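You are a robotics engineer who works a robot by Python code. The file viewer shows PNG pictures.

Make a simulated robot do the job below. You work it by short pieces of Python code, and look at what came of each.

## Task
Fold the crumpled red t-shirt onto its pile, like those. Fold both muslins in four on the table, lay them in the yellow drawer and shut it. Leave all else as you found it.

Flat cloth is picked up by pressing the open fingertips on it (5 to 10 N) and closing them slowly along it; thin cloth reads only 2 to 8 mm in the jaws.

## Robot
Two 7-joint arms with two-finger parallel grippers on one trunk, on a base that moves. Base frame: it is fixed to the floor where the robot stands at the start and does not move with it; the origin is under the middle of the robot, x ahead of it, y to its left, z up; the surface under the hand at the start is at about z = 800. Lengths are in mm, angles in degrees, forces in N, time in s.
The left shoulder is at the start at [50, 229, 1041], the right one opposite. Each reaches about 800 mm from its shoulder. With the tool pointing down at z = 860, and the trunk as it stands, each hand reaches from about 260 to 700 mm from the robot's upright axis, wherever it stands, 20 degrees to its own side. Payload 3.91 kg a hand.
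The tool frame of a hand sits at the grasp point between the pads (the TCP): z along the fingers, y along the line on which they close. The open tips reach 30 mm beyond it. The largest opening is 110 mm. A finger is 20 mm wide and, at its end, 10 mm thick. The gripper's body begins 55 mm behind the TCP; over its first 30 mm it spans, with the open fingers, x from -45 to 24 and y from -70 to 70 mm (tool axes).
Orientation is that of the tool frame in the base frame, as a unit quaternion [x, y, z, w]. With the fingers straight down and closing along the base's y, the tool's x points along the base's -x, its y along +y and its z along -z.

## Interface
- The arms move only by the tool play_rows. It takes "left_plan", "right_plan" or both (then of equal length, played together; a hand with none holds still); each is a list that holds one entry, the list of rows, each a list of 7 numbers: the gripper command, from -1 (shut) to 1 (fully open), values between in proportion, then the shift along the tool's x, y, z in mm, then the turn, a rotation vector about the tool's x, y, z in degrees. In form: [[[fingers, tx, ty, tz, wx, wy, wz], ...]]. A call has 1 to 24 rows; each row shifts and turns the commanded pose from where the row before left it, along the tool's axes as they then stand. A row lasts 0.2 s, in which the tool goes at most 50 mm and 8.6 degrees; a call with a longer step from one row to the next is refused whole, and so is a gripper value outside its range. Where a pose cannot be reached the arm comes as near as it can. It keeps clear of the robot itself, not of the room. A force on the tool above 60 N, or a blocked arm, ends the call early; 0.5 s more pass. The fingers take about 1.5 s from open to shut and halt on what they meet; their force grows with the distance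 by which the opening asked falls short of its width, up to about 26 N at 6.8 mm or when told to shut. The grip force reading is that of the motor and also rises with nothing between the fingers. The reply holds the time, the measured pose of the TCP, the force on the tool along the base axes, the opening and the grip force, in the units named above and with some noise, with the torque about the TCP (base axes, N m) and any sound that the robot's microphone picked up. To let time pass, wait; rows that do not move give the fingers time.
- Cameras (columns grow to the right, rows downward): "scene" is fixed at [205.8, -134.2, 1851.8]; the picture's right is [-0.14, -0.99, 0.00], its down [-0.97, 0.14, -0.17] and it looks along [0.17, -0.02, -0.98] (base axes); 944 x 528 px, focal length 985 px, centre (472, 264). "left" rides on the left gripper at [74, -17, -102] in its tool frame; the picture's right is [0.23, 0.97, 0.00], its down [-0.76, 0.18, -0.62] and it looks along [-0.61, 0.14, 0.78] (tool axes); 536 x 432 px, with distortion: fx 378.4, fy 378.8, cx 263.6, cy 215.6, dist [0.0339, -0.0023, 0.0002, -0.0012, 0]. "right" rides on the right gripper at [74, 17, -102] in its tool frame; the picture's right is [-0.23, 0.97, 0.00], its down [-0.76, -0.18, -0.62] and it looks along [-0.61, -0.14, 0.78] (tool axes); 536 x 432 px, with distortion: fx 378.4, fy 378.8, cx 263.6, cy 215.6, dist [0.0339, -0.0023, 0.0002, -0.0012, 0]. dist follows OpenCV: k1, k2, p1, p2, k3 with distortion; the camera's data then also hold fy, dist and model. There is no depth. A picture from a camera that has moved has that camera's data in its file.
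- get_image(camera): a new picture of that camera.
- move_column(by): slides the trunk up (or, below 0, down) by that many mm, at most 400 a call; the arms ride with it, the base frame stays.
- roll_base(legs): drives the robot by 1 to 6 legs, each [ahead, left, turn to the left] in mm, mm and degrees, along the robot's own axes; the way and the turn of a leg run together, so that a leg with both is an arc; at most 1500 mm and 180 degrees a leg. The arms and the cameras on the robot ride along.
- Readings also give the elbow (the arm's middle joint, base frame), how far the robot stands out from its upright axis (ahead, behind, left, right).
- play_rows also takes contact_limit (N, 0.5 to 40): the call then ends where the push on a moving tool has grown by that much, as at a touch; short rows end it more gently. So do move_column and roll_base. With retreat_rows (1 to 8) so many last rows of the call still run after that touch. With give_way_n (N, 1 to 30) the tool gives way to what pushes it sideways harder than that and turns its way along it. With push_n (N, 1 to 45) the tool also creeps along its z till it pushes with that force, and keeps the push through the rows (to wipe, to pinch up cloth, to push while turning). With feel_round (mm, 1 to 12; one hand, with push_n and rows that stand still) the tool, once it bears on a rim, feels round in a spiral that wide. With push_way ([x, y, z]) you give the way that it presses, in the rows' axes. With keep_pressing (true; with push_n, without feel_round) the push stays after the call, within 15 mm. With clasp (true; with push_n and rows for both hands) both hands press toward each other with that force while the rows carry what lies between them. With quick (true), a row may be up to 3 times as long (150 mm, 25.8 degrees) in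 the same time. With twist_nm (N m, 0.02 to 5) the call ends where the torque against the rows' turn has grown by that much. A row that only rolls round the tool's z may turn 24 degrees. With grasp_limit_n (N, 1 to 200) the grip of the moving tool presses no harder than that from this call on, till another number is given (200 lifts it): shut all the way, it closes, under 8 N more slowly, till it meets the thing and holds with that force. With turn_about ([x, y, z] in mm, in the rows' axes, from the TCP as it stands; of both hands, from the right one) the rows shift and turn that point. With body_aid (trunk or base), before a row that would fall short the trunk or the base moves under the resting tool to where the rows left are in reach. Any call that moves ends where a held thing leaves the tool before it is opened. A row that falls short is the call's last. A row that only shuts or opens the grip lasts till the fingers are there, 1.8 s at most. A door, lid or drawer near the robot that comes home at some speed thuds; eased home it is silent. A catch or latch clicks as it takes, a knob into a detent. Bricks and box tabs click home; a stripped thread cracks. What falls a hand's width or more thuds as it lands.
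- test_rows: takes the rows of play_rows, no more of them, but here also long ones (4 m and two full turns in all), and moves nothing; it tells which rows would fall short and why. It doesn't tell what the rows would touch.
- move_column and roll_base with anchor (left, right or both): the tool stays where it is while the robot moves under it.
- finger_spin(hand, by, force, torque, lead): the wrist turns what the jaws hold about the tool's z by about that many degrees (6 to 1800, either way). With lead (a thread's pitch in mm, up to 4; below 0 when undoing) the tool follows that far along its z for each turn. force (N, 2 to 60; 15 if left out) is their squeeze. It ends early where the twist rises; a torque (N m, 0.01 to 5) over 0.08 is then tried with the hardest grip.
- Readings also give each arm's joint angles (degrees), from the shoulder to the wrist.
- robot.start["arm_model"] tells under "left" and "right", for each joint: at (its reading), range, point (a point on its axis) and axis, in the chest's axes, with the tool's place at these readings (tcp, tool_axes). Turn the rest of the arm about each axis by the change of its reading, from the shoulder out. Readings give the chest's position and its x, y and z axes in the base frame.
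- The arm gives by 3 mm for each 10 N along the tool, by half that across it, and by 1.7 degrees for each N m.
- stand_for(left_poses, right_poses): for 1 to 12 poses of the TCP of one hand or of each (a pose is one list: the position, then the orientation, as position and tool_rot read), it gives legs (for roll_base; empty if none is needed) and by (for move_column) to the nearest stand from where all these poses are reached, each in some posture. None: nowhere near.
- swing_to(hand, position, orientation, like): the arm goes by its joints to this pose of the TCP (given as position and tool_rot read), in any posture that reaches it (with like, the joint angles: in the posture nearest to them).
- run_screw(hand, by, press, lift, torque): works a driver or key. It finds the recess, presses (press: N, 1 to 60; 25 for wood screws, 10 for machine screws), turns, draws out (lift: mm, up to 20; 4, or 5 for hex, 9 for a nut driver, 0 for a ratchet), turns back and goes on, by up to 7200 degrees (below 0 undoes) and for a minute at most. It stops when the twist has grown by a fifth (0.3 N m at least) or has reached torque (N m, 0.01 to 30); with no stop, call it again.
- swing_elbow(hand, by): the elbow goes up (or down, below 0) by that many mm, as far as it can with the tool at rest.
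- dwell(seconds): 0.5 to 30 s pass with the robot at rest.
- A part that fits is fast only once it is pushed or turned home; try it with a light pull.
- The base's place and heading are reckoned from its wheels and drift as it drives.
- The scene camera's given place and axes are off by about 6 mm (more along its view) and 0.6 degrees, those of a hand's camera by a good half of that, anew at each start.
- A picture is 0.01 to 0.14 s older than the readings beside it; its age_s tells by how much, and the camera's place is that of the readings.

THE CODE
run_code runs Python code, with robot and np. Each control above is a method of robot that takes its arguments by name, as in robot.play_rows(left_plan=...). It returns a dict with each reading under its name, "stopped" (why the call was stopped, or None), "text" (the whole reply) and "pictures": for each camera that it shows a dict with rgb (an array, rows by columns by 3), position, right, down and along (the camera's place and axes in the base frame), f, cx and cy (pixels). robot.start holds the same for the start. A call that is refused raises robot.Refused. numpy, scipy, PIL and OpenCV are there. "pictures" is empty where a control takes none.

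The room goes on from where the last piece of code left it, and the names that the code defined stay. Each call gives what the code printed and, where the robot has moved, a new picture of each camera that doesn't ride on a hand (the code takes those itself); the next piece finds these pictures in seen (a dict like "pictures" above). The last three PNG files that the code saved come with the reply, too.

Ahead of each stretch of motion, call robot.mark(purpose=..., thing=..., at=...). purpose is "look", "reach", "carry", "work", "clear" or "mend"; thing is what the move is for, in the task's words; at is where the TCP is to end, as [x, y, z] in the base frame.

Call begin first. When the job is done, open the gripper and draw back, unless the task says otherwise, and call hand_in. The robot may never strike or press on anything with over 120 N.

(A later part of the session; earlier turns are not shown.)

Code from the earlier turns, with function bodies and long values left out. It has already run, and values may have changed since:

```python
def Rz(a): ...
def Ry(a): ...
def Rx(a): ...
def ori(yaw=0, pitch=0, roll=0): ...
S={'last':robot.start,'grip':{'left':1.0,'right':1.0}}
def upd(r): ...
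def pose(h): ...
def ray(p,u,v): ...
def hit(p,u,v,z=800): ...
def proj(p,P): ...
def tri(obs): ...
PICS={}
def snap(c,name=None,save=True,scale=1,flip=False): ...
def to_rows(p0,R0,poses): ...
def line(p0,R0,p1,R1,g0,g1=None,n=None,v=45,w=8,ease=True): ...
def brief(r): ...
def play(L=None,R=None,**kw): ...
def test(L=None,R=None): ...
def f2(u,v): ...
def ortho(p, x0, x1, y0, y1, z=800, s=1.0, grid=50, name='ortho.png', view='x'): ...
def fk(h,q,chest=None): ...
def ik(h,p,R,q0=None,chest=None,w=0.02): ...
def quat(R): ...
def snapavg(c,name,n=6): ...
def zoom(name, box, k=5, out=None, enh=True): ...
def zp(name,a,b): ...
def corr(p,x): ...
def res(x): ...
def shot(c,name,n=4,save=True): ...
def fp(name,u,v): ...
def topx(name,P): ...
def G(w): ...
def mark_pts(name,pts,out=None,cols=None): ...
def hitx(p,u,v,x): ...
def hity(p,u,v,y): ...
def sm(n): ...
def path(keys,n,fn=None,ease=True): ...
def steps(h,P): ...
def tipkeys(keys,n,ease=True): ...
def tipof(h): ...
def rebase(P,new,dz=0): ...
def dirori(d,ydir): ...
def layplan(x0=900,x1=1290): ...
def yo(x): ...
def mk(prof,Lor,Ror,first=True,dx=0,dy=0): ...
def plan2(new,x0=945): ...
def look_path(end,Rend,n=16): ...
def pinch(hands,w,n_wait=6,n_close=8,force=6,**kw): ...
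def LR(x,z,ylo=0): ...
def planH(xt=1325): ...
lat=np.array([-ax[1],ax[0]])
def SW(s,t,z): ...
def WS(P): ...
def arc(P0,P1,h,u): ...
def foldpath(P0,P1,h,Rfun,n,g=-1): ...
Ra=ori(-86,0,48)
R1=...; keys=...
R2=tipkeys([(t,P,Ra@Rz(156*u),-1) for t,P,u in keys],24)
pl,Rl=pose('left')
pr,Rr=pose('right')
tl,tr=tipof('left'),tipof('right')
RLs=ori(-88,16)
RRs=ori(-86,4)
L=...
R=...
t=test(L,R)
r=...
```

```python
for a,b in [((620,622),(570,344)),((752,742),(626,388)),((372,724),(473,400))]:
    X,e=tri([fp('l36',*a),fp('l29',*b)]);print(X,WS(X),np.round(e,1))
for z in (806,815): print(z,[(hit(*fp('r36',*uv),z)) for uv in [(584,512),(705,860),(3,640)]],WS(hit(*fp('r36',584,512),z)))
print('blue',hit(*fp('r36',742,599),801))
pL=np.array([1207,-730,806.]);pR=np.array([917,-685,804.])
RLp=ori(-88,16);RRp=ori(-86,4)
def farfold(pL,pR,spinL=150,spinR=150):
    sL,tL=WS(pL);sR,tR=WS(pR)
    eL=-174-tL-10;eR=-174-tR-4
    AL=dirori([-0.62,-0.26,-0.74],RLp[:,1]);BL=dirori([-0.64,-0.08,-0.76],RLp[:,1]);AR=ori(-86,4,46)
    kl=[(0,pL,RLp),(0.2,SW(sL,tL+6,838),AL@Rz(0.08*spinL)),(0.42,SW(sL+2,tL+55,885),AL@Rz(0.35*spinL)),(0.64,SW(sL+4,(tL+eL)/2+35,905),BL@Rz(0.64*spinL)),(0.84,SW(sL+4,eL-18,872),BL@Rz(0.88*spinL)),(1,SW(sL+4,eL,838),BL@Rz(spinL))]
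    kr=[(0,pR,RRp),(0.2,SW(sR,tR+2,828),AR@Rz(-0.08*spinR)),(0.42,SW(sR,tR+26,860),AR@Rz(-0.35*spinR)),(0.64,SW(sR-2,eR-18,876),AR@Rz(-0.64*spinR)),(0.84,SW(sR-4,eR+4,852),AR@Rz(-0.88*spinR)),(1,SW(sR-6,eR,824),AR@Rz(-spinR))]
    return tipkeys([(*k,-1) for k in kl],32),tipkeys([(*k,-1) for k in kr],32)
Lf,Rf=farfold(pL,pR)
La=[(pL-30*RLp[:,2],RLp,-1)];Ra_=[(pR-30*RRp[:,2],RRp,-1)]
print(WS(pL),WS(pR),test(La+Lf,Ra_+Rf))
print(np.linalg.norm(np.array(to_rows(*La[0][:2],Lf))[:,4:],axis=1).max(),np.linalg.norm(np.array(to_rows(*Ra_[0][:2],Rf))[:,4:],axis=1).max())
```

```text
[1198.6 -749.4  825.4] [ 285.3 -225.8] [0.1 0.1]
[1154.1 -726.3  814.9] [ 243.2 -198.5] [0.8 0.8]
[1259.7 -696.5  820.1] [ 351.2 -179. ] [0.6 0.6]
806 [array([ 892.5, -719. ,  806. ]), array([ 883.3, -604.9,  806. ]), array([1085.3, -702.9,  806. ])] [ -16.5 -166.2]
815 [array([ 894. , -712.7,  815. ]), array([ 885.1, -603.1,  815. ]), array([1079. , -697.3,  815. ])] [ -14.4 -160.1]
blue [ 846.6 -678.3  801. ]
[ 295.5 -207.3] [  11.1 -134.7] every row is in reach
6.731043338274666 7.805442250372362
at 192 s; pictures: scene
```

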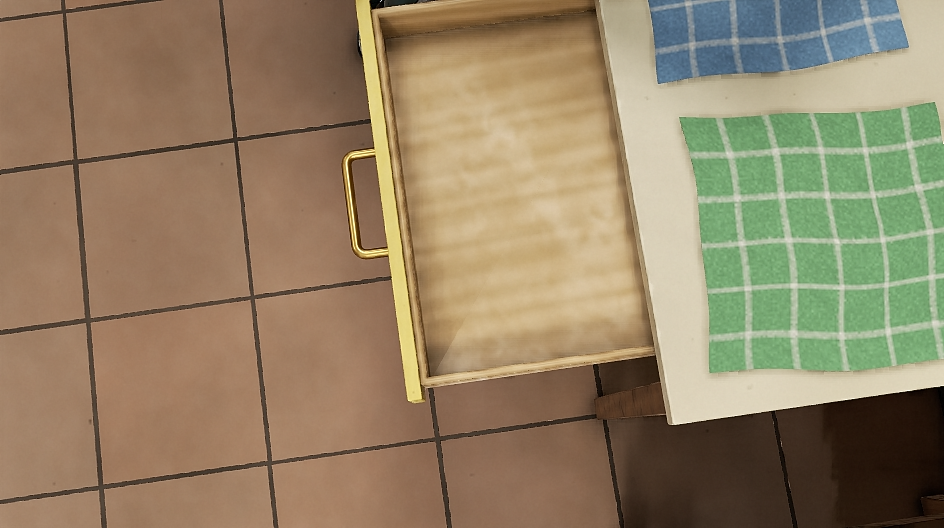

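```python
pL=np.array([1206,-731,810.]);pR=np.array([916,-698,808.])
L=tipkeys([(0,tipof('left'),pose('left')[1],G(64)),(0.65,pL+[0,3,28],RLp,G(50)),(1,pL,RLp,G(48))],7)
R=tipkeys([(0,tipof('right'),pose('right')[1],G(64)),(0.65,pR+[0,2,28],RRp,G(48)),(1,pR,RRp,G(48))],7)
t=test(L,R);print(t)
if 'every row' in t:
    r=play(L=L,R=R)
    robot.mark(purpose='work',thing='far sleeve and far hem corner of the red t-shirt: pinch',at=L[-1][0].tolist())
    r=pinch(['left','right'],48,n_wait=5,n_close=5);brief(r);print(tipof('left'),tipof('right'))
    shot('left','l37',n=2);shot('right','r37',n=2)
```

```text
every row is in reach
t=198.5 stopped=None
 left: p=[1205.0, -725.2, 833.3] q=[0.687, 0.712, -0.099, 0.103] F=[-1.5, 0.8, 6.3] w=5.9 gf=16.7 J=[85.6, 7.0, -124.3, 52.1, 95.2, -48.7, 49.5]
 right: p=[917.5, -697.1, 834.0] q=[0.682, 0.73, -0.023, 0.03] F=[1.7, 0.2, 6.6] w=4.0 gf=25.9 J=[82.6, 24.7, -111.9, 60.6, 94.3, -61.2, 35.1]
 base=[1087.8, -106.9, -87.7] chest=[1091.2, -106.9, 1192.7]
[1205.3 -733.7  804.5] [ 917.9 -699.3  804.1]
at 199 s; pictures: scene, l37.png, r37.png
```

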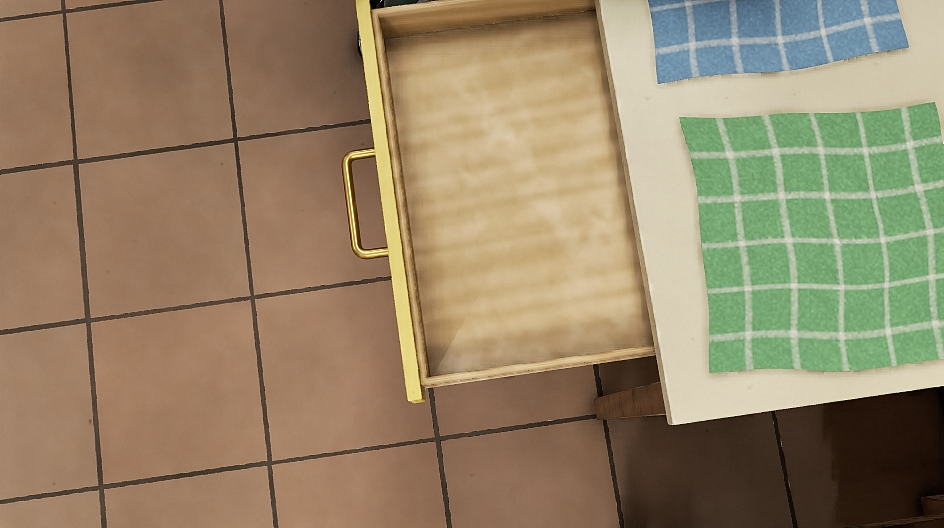

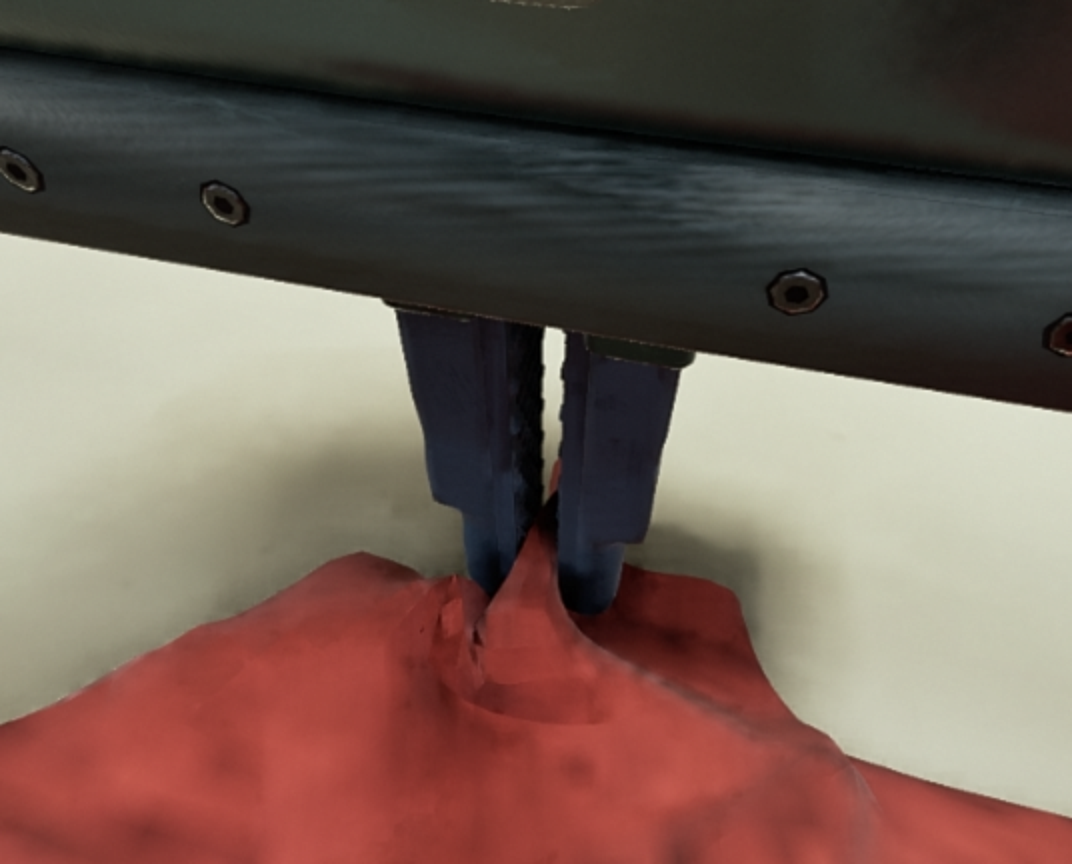

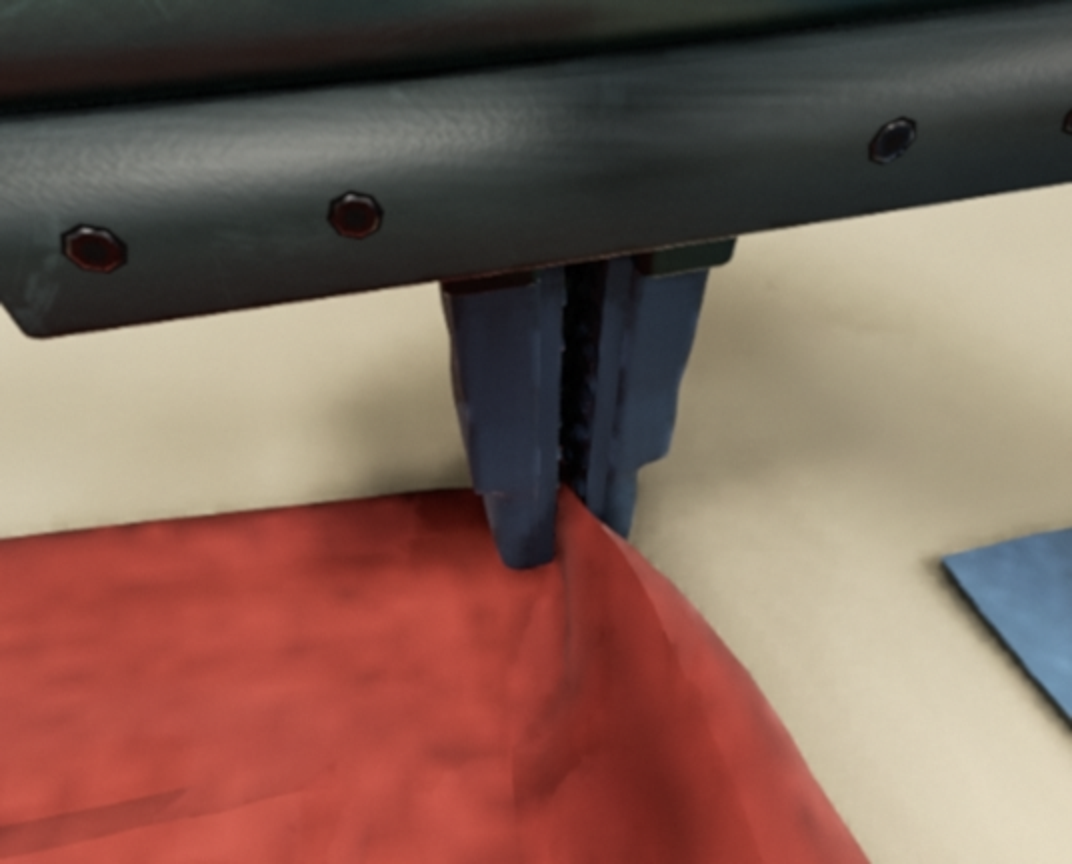

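```python
RLp=pose('left')[1];RRp=pose('right')[1]
Lf,Rf=farfold(tipof('left'),tipof('right'))
Lf=[(p_+np.r_[lat,0]*4*(i+1)/32,R_,g_) for i,(p_,R_,g_) in enumerate(Lf)]
t=test(Lf,Rf);print(t,steps('left',Lf),steps('right',Rf))
if 'every row' in t:
    robot.mark(purpose='work',thing='red t-shirt: fold the far side in',at=Lf[-1][0].tolist())
    r=play(L=Lf,R=Rf);brief(r);shot('left','l38',n=2);shot('right','r38',n=2)
```

```text
every row is in reach (np.float64(16.2), np.float64(6.7)) (np.float64(14.4), np.float64(7.7))
t=205.9 stopped=None
 left: p=[1203.5, -491.1, 859.1] q=[0.814, -0.464, -0.281, 0.207] F=[-4.9, -1.3, -0.2] w=4.6 gf=26.0 J=[65.9, 52.9, -97.2, 111.1, 91.3, -35.4, -104.7]
 right: p=[878.7, -579.5, 842.4] q=[-0.5, 0.773, -0.208, 0.331] F=[5.0, 1.4, 0.7] w=4.0 gf=26.2 J=[48.6, 55.9, -70.0, 82.8, 118.1, -58.2, -149.1]
 base=[1087.8, -107.0, -87.7] chest=[1091.2, -107.9, 1191.8]
at 206 s; pictures: scene, l38.png, r38.png
```

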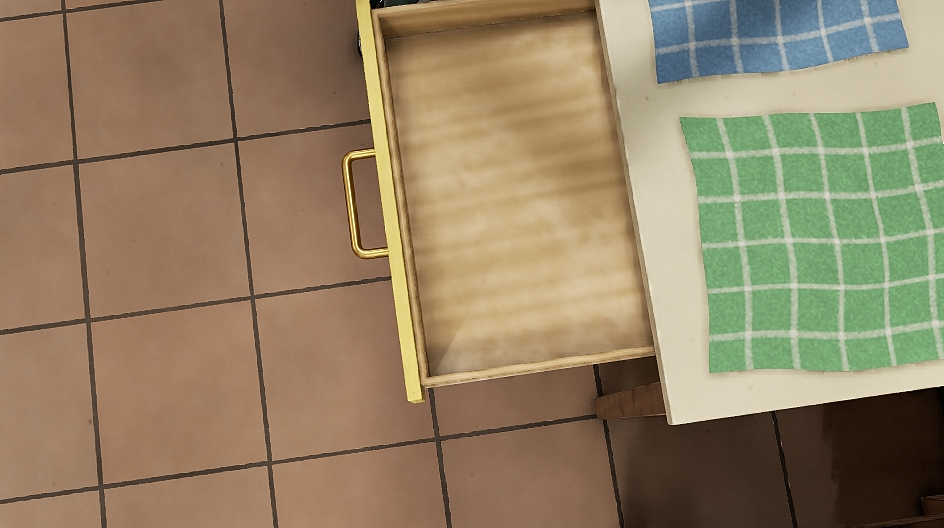

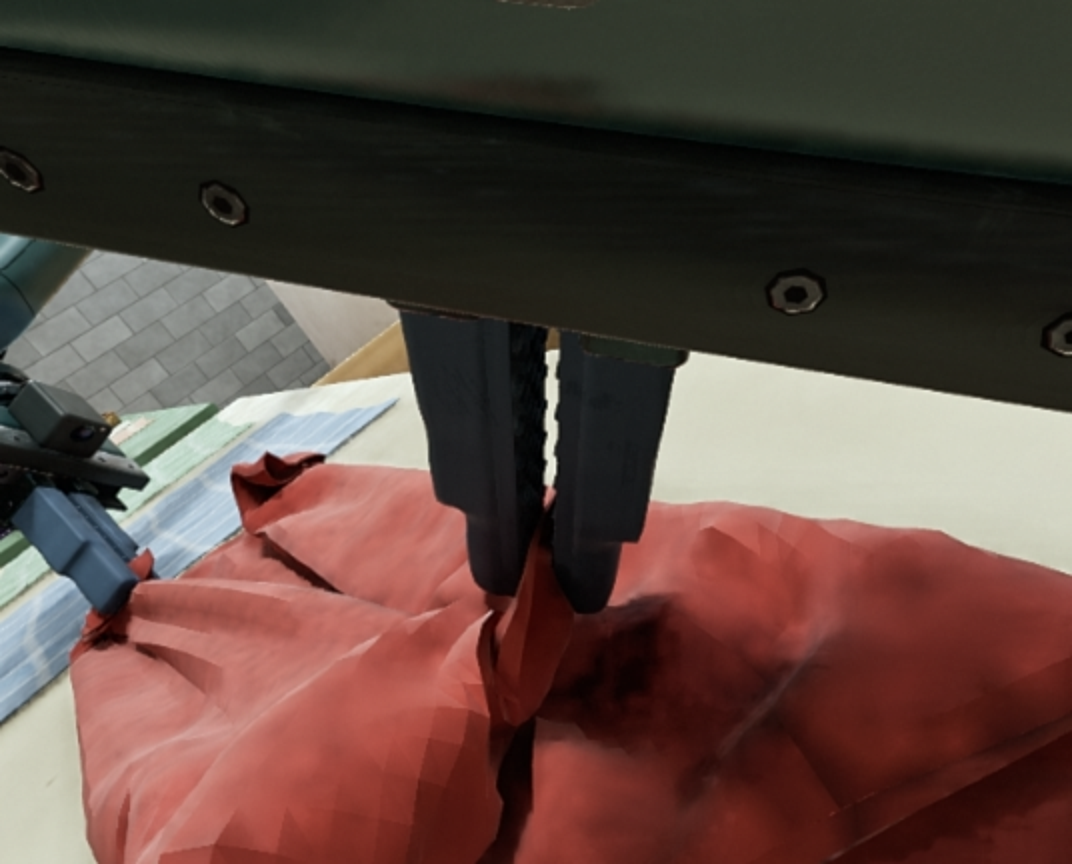

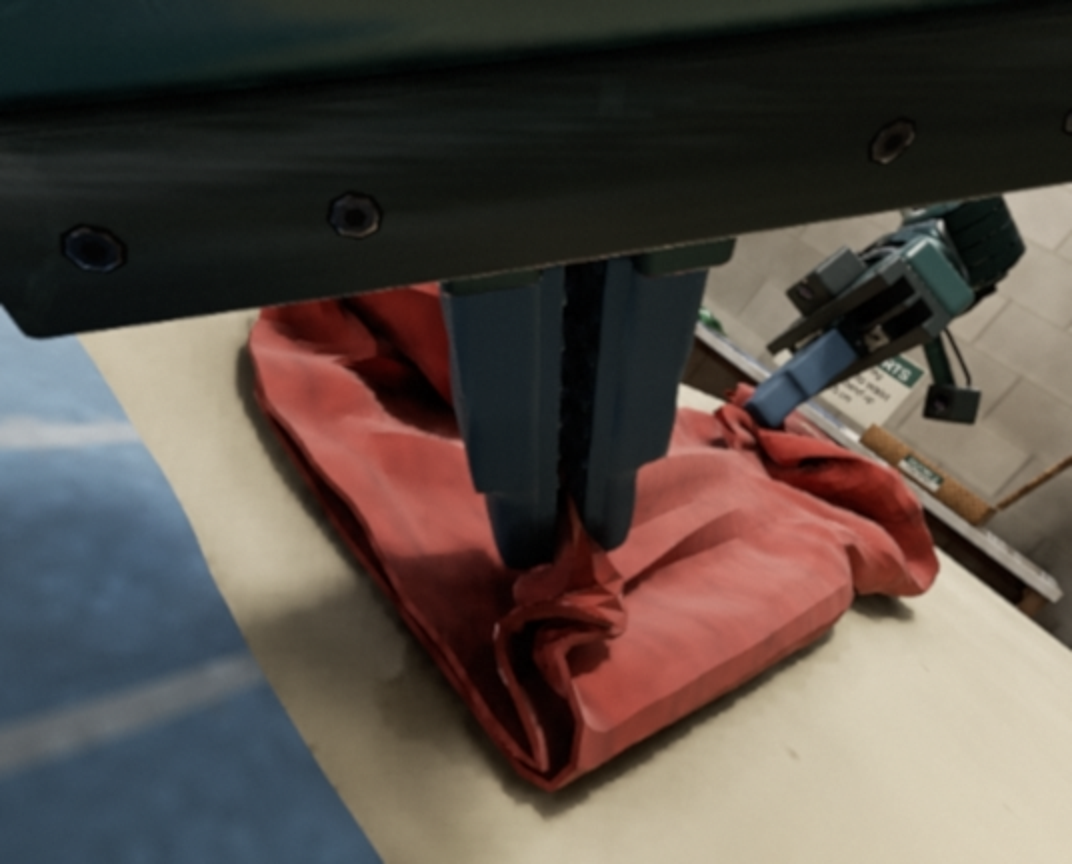

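```python
print([WS(hit(*fp('r38',*uv),804)) for uv in [(555,790),(700,710),(830,630),(915,597),(252,370)]])
pl,Rl=pose('left');pr,Rr=pose('right');tl,tr=tipof('left'),tipof('right')
dl=np.array([-3,0,-4.]);dr=np.array([9,1,-2.])
RLs=ori(-95,-14);RRs=ori(-60,-5)
L=[(pl+dl/2,Rl,-1),(pl+dl,Rl,-1),(pl+dl,Rl,G(24))]+tipkeys([(0,tl+dl,Rl,G(24)),(0.15,tl+dl-45*Rl[:,2]+[0,0,15],Rl@Rz(-10),G(30)),(0.57,[1215,-500,1000],ori(-90,-4,-22)@Rz(75),G(70)),(1,[1170,-500,1120],RLs,1)],24)
R=[(pr+dr/2,Rr,-1),(pr+dr,Rr,-1),(pr+dr,Rr,G(24))]+tipkeys([(0,tr+dr,Rr,G(24)),(0.15,tr+dr-40*Rr[:,2]+[0,0,20],Rr@Rz(10),G(30)),(0.57,[870,-530,950],ori(-82,0,24)@Rz(-82),G(70)),(1,[930,-490,1040],RRs,1)],24)
t=test(L,R);print(t,steps('left',L),steps('right',R))
if 'every row' in t and max(steps('left',L)[1],steps('right',R)[1])<8.55:
    robot.mark(purpose='clear',thing='red t-shirt',at=L[-1][0].tolist())
    r=play(L=L,R=R);brief(r);shot('left','l39');shot('right','r39');ortho(PICS['l39'],820,1420,-750,-330,z=815,s=1.8,view='-y')
```

```text
[array([-27.1, -67. ]), array([ 32. , -71.4]), array([165.3, -78.4]), array([363.6, -97.5]), array([-16.5,  41.4])]
every row is in reach (np.float64(17.7), np.float64(7.9)) (np.float64(17.4), np.float64(6.8))
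t=212.5 stopped=None
 left: p=[1168.9, -506.7, 1148.0] q=[0.729, 0.673, 0.096, -0.078] F=[-0.7, -0.1, -0.4] w=107.9 gf=0.1 J=[115.6, 21.6, -98.3, 91.0, 125.8, -98.7, 62.1]
 right: p=[931.5, -492.5, 1069.1] q=[0.501, 0.864, 0.018, -0.04] F=[-0.2, -0.1, 0.0] w=107.9 gf=0.1 J=[93.0, 46.1, -80.7, 116.7, 100.2, -103.2, 44.3]
 base=[1087.8, -107.0, -87.7] chest=[1091.1, -107.8, 1192.6]
at 212 s; pictures: scene, l39.png, r39.png, ortho.png
```

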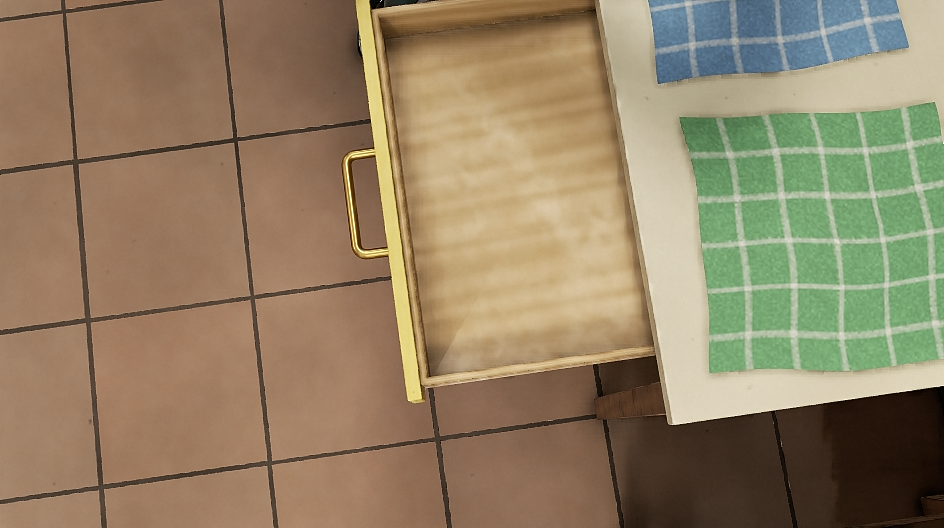

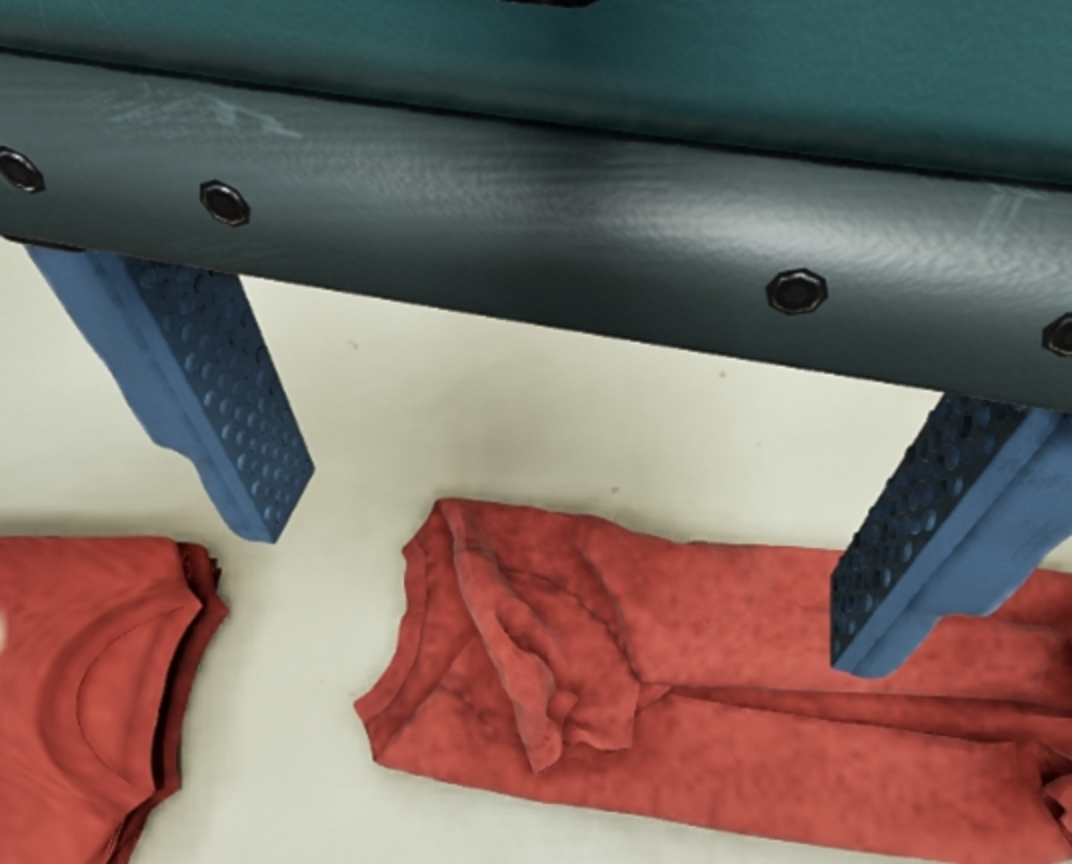

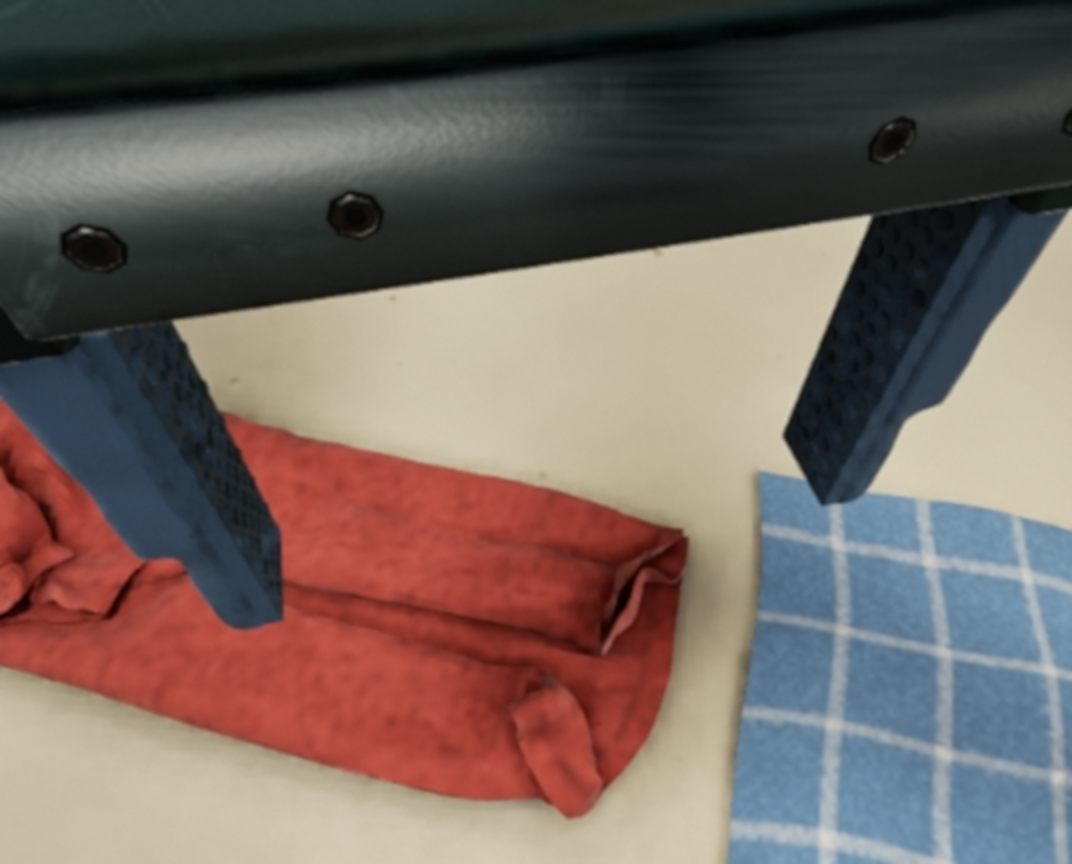

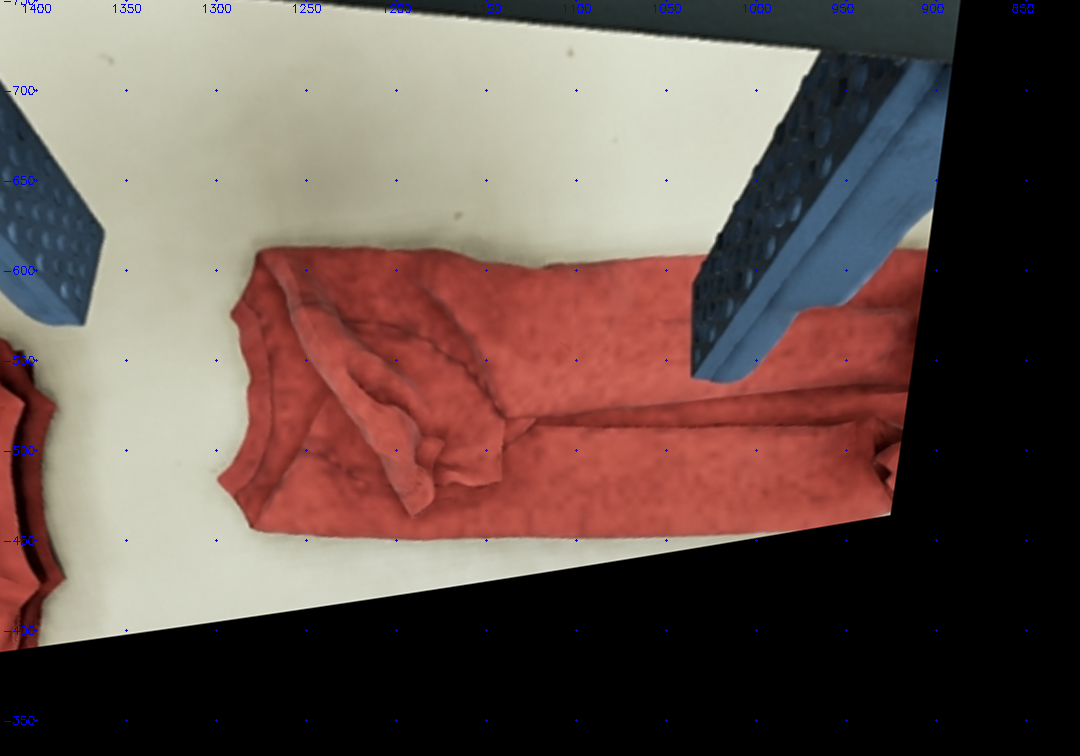

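```python
ortho(PICS['r39'],800,1250,-720,-380,z=812,s=2.4,view='-y',name='o1.png')
for n,a,b in [('sleeve corner',(632,747),(105,615)),('near sleeve',(668,688),(185,566)),('crease',(1015,742),(512,668)),('far pit',(640,683),(143,563))]:
    X,e=tri([fp('l39',*a),fp('r39',*b)]);print(n,X,np.round(e,1))
zoom('l39',(330,470,720,830),5)
```

```text
sleeve corner [1141.1 -484.7  822.5] [1.3 1.3]
near sleeve [1123.7 -518.7  814.9] [1.9 1.9]
crease [ 949.7 -516.1  826.3] [1.3 1.3]
far pit [1140.2 -515.5  820.7] [1.1 1.1]
at 212 s; pictures: o1.png, z_l39.png
```

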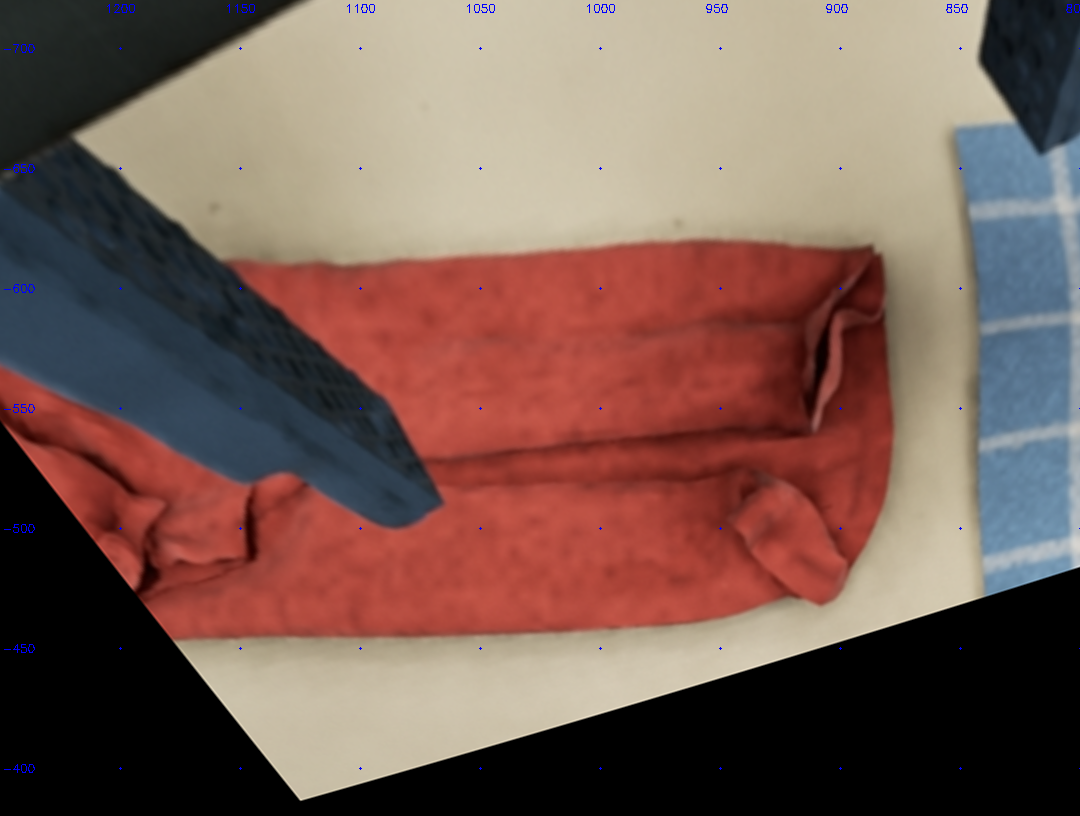

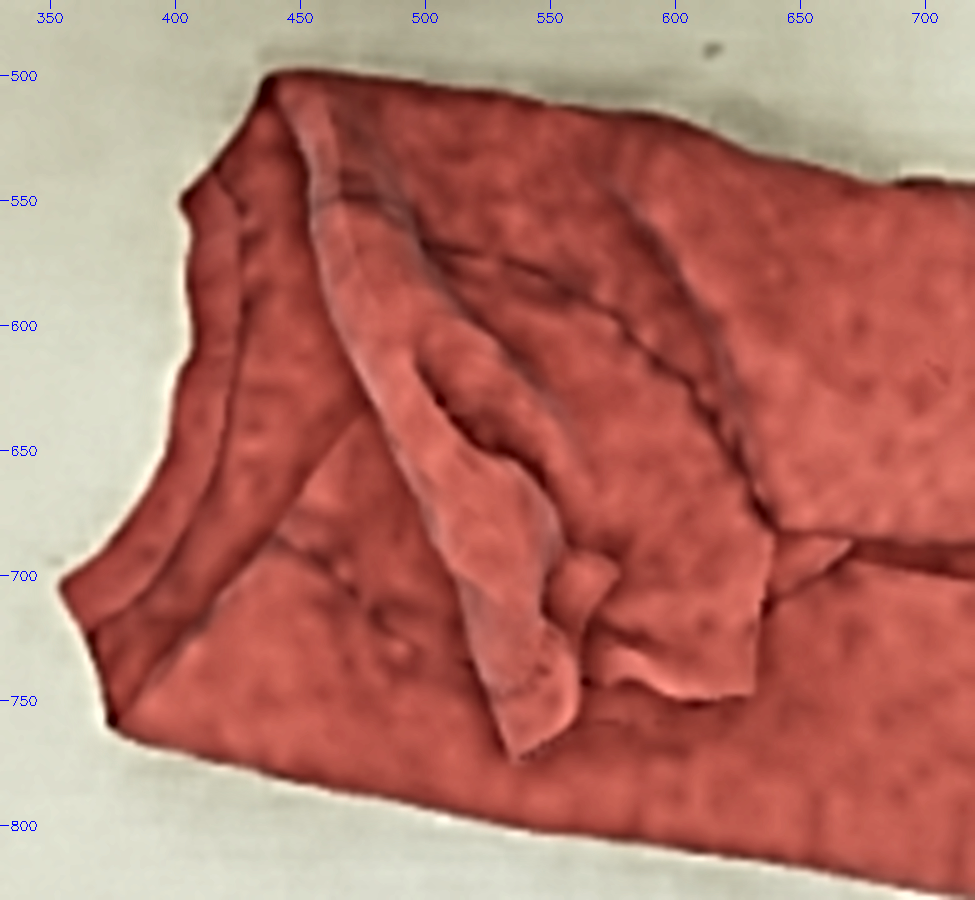

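```python
RV=ori(-88,0)
L=tipkeys([(0,tipof('left'),pose('left')[1],1),(1,[1268,-515,880],RV,G(56))],9)
R=tipkeys([(0,tipof('right'),pose('right')[1],1),(1,[896,-515,880],RV,G(56))],9)
t=test(L,R);print(t,steps('left',L),steps('right',R))
if 'every row' in t:
    robot.mark(purpose='reach',thing='collar and hem of the red t-shirt',at=[1268,-530,835])
    r=play(L=L,R=R);brief(r);shot('left','l40');shot('right','r40')
    ortho(PICS['l40'],1170,1370,-640,-440,z=808,s=4,view='-y',grid=25,name='o1.png')
```

```text
every row is in reach (np.float64(34.9), np.float64(2.1)) (np.float64(22.2), np.float64(3.8))
t=214.8 stopped=None
 left: p=[1266.4, -516.6, 909.4] q=[0.697, 0.717, -0.001, 0.0] F=[-0.5, 0.2, -0.2] w=55.6 gf=0.0 J=[97.5, 39.5, -116.8, 110.1, 87.9, -67.2, 69.2]
 right: p=[895.2, -514.9, 909.5] q=[0.693, 0.721, 0.0, -0.001] F=[0.2, -0.3, 0.1] w=55.6 gf=0.0 J=[76.1, 53.2, -91.0, 114.9, 77.2, -82.7, 62.5]
 base=[1087.8, -107.0, -87.7] chest=[1091.1, -107.9, 1191.8]
at 215 s; pictures: scene, l40.png, r40.png, o1.png
```

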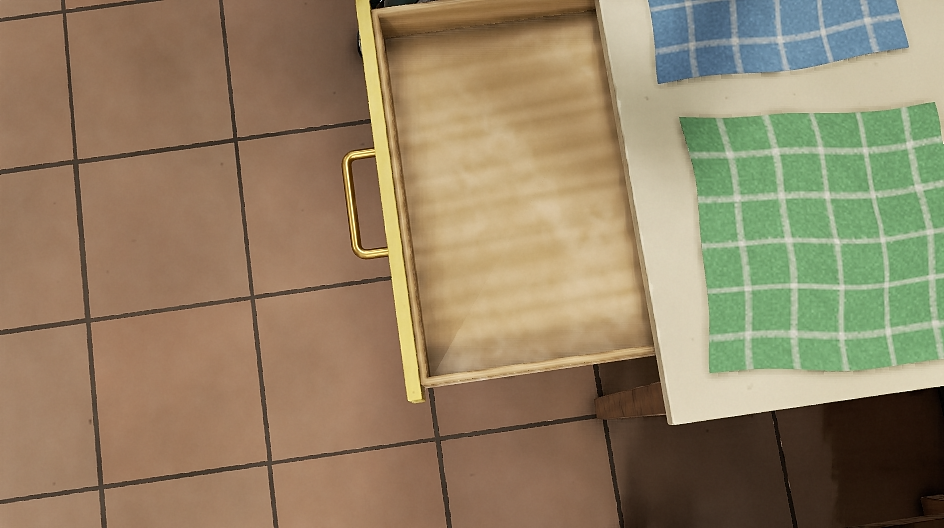

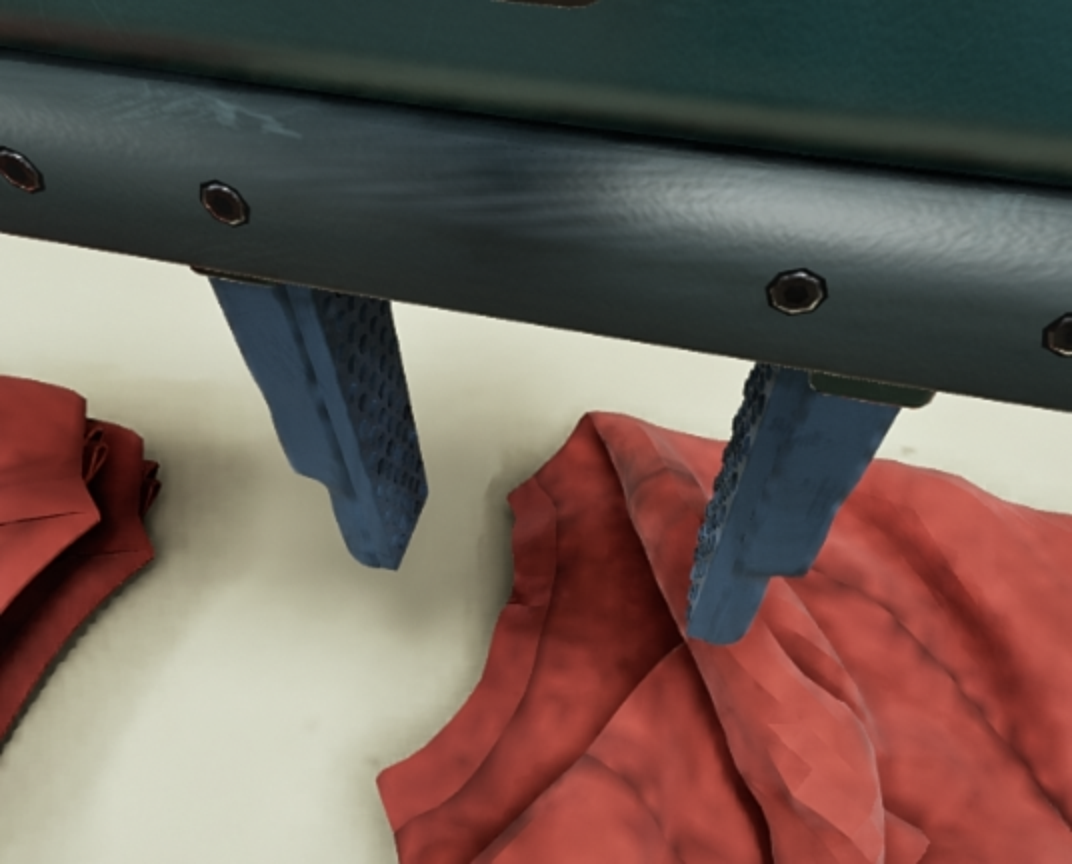

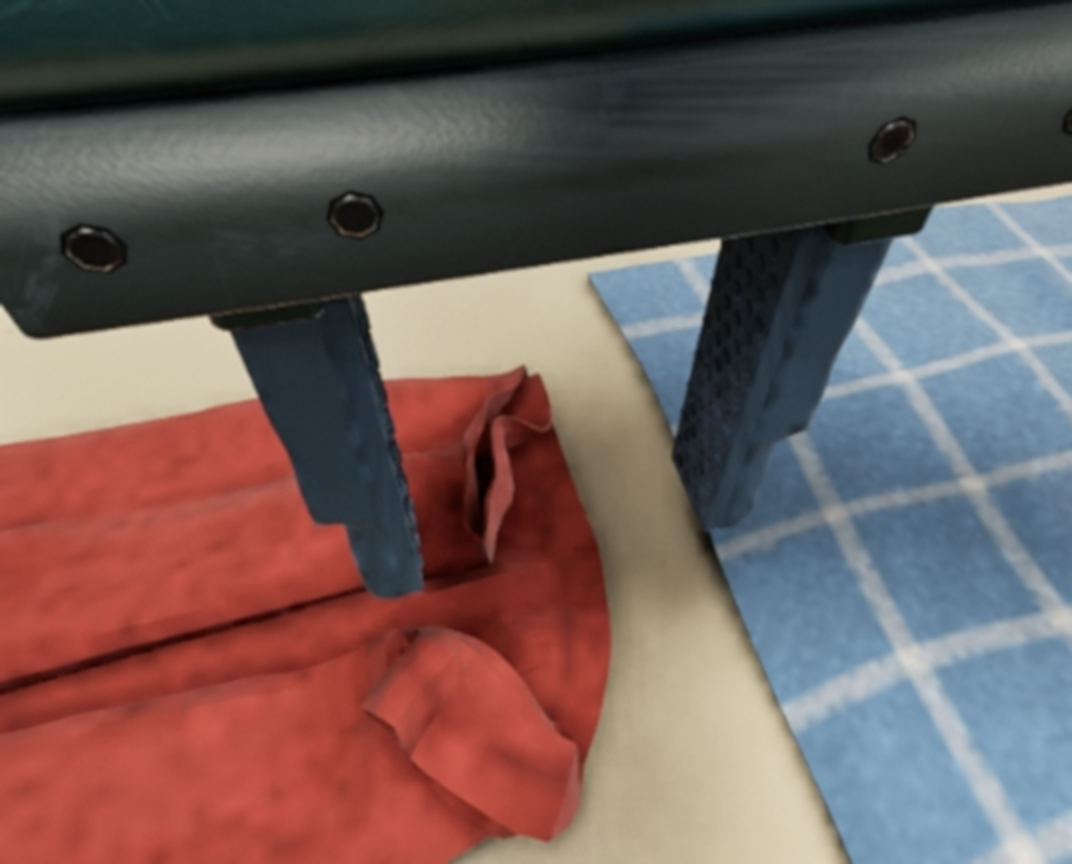

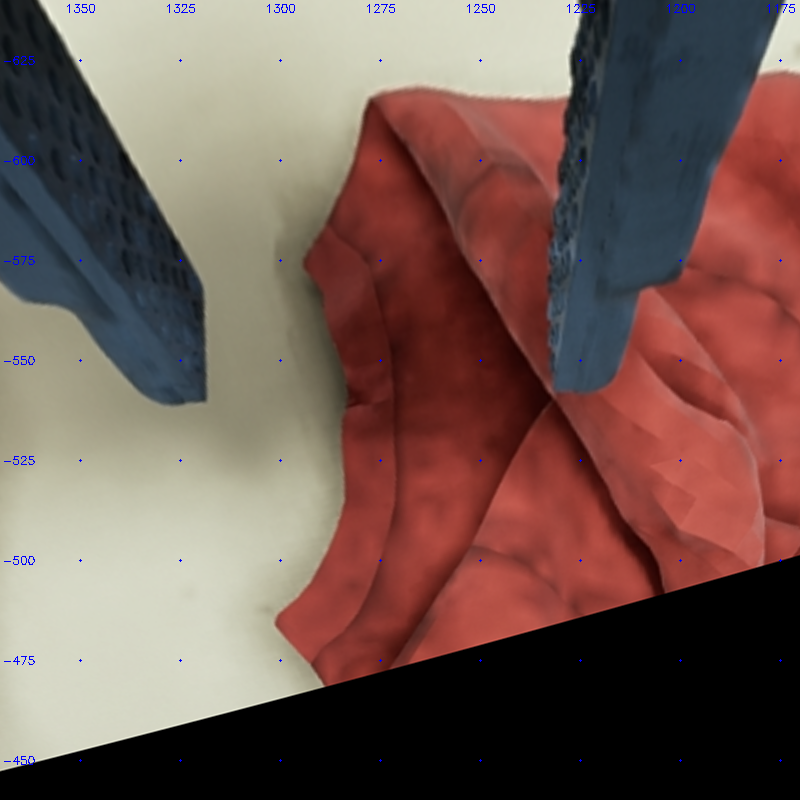

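```python
print([hit(*fp('r40',*uv),805) for uv in [(608,600),(610,660),(540,375),(555,838)]])
pL=np.array([1267,-532,808.]);pR=np.array([897,-534,807.])
L=tipkeys([(0,tipof('left'),pose('left')[1],G(56)),(0.6,pL+[0,1,28],RV,G(46)),(1,pL,RV,G(44))],6)
R=tipkeys([(0,tipof('right'),pose('right')[1],G(56)),(0.6,pR+[0,1,28],RV,G(46)),(1,pR,RV,G(44))],6)
r=play(L=L,R=R)
robot.mark(purpose='work',thing='collar and hem of the red t-shirt: pinch',at=L[-1][0].tolist())
r=pinch(['left','right'],44,n_wait=5,n_close=5);brief(r);print(tipof('left'),tipof('right'))
shot('left','l41',n=2);shot('right','r41',n=2)
```

```text
[array([ 875.6, -528.9,  805. ]), array([ 879.4, -511.3,  805. ]), array([ 878.8, -620.4,  805. ]), array([ 903.2, -471.1,  805. ])]
t=220.6 stopped=None
 left: p=[1265.1, -532.1, 833.1] q=[0.695, 0.719, -0.007, -0.002] F=[-2.7, -0.5, 5.8] w=2.3 gf=25.5 J=[87.3, 35.5, -118.3, 100.4, 81.7, -60.2, 67.4]
 right: p=[898.8, -534.2, 832.5] q=[0.697, 0.717, 0.0, 0.005] F=[1.3, -0.3, 4.7] w=4.2 gf=25.7 J=[67.9, 48.3, -93.3, 104.4, 70.1, -74.4, 59.8]
 base=[1087.8, -107.0, -87.7] chest=[1090.9, -107.5, 1191.4]
[1264.7 -532.3  803.1] [ 899.  -534.4  802.5]
at 221 s; pictures: scene, l41.png, r41.png
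```

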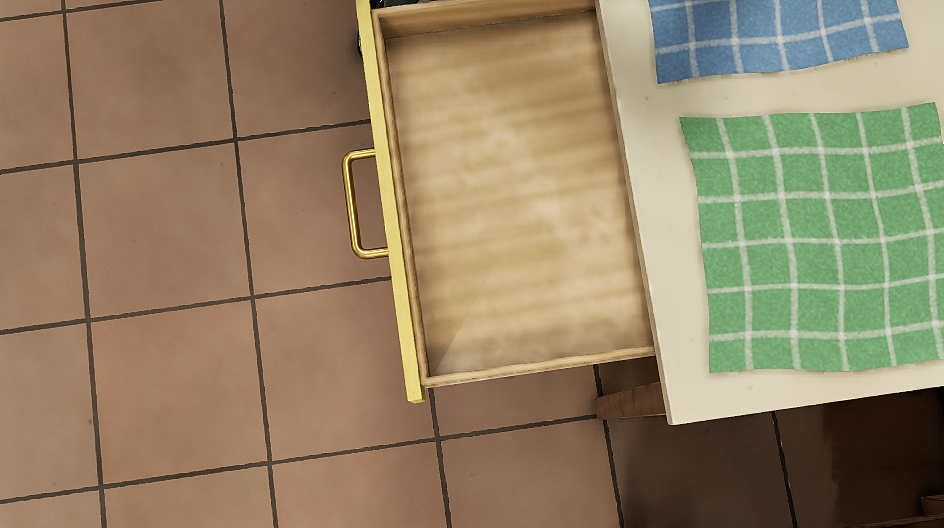

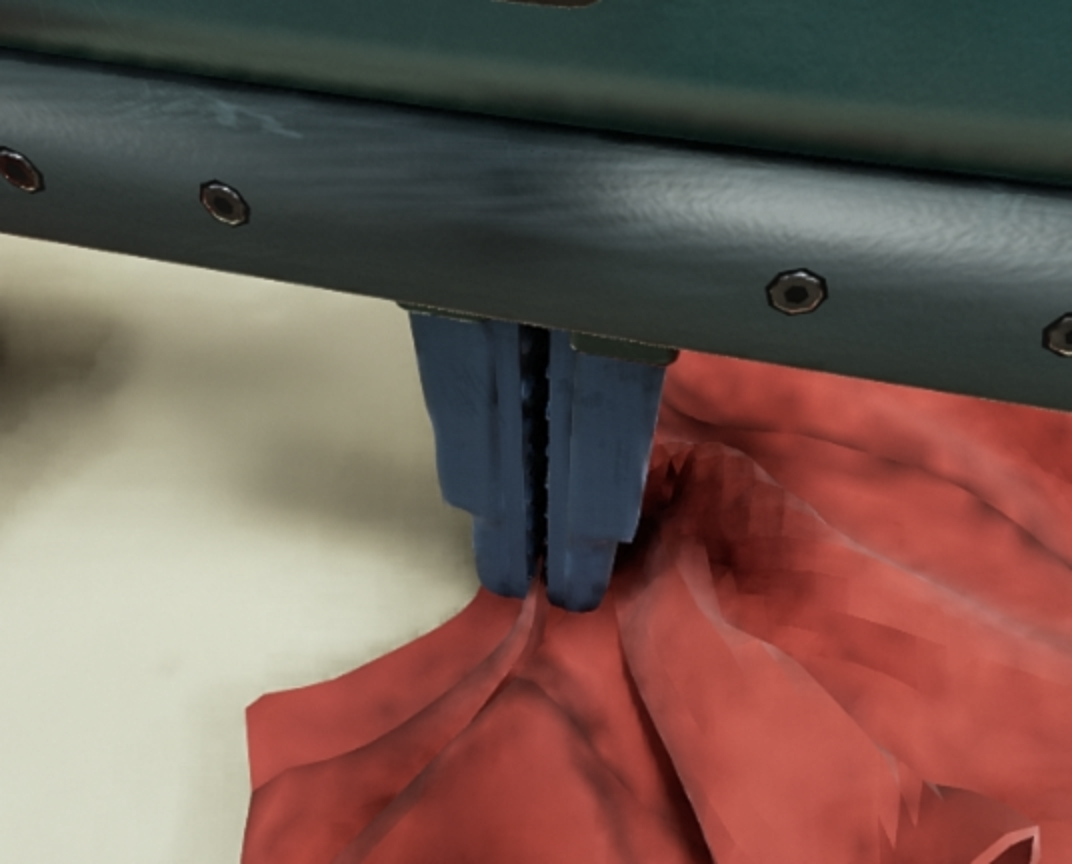

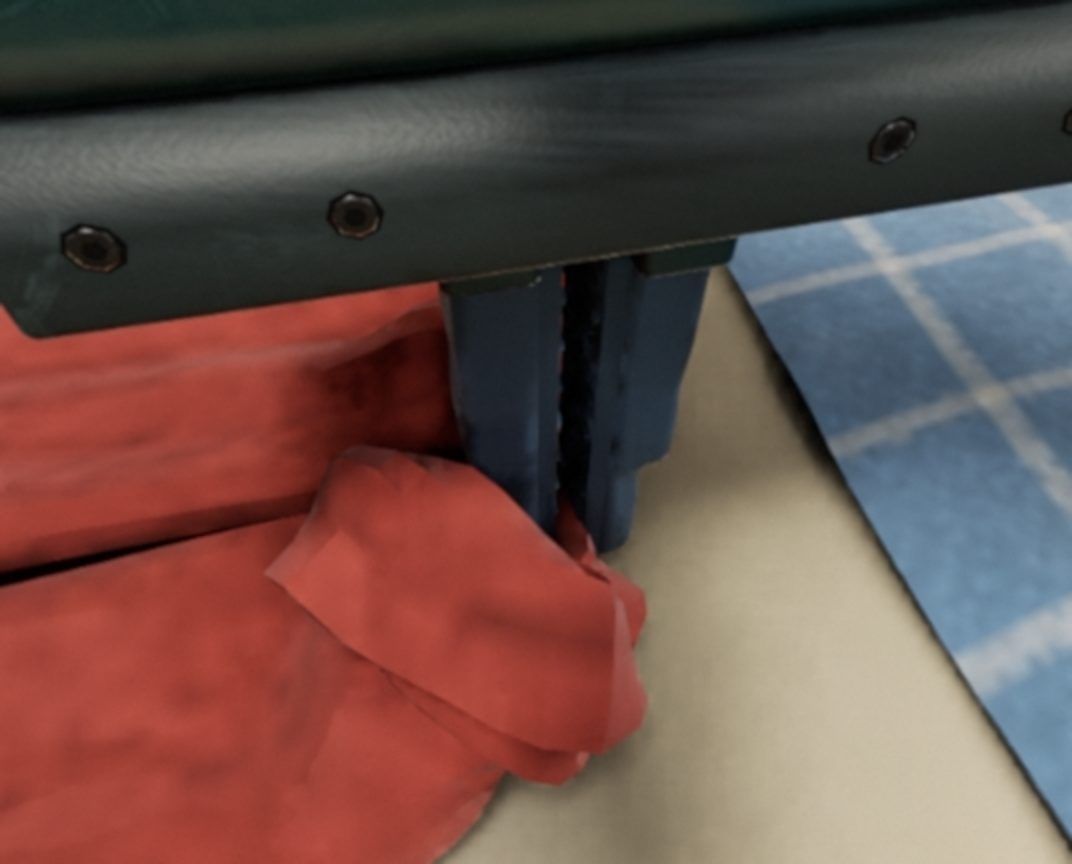

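```python
tl,tr=tipof('left'),tipof('right')
def OL(r_): return ori(-87,0,r_)
Lk=[(0,tl,pose('left')[1]),(0.15,[1253,-531,845],OL(-4)),(0.45,[1195,-528,935],OL(-14)),(0.75,[1135,-515,1005],OL(-24)),(1,[1165,-490,1065],OL(-26))]
Rk=[(0,tr,pose('right')[1]),(0.15,[911,-533,845],OL(6)),(0.45,[970,-531,935],OL(24)),(0.75,[1062,-518,1005],OL(40)),(1,[1115,-492,1065],OL(44))]
Lu=tipkeys([(*k,-1) for k in Lk],20);Ru=tipkeys([(*k,-1) for k in Rk],20)
x,y,hd=S['last']['robot x, y, heading'];new=(x+299.8,y+12,hd)
def pileplan(xf=1590,rad=172,yp=-467):
    zf=836
    def P(a,r_): 
        X=xf+r_*np.cos(np.radians(a));return [X,yp+(X-1500)*0.05,zf+r_*np.sin(np.radians(a))]
    Lk=[(0,np.array(P(82,rad+45)),OL(-26)),(0.15,P(83,rad+3),OL(-26)),(0.45,P(112,rad-6),OL(-26)),(0.75,P(142,rad-14),OL(-26)),(1,P(161,rad-20),OL(-26))]
    Rk=[(0,np.array(P(95,rad+45)),OL(44)),(0.15,P(98,rad+3),OL(44)),(0.45,P(128,rad-6),OL(48)),(0.75,P(158,rad-12),OL(50)),(1,P(178,rad-16),OL(48))]
    return Lk,Rk
Lk2,Rk2=pileplan()
print([np.array(k[1]) for k in Lk2],[np.array(k[1]) for k in Rk2])
Ld=tipkeys([(*k,-1) for k in Lk2],12);Rd=tipkeys([(*k,-1) for k in Rk2],12)
print(steps('left',Lu),steps('right',Ru),test(Lu[1::2]+rebase(Ld,new),Ru[1::2]+rebase(Rd,new)))
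```

```text
[array([1620.2, -461. , 1050.9]), array([1611.3, -461.4, 1009.7]), array([1527.8, -465.6,  989.9]), array([1465.5, -468.7,  933.3]), array([1446.3, -469.7,  885.5])] [array([1571.1, -463.4, 1052.2]), array([1565.6, -463.7, 1009.3]), array([1487.8, -467.6,  966.8]), array([1441.7, -469.9,  895.9]), array([1434.1, -470.3,  841.4])]
(np.float64(19.9), np.float64(1.8)) (np.float64(20.6), np.float64(3.3)) every row is in reach
at 221 s; pictures: scene
```

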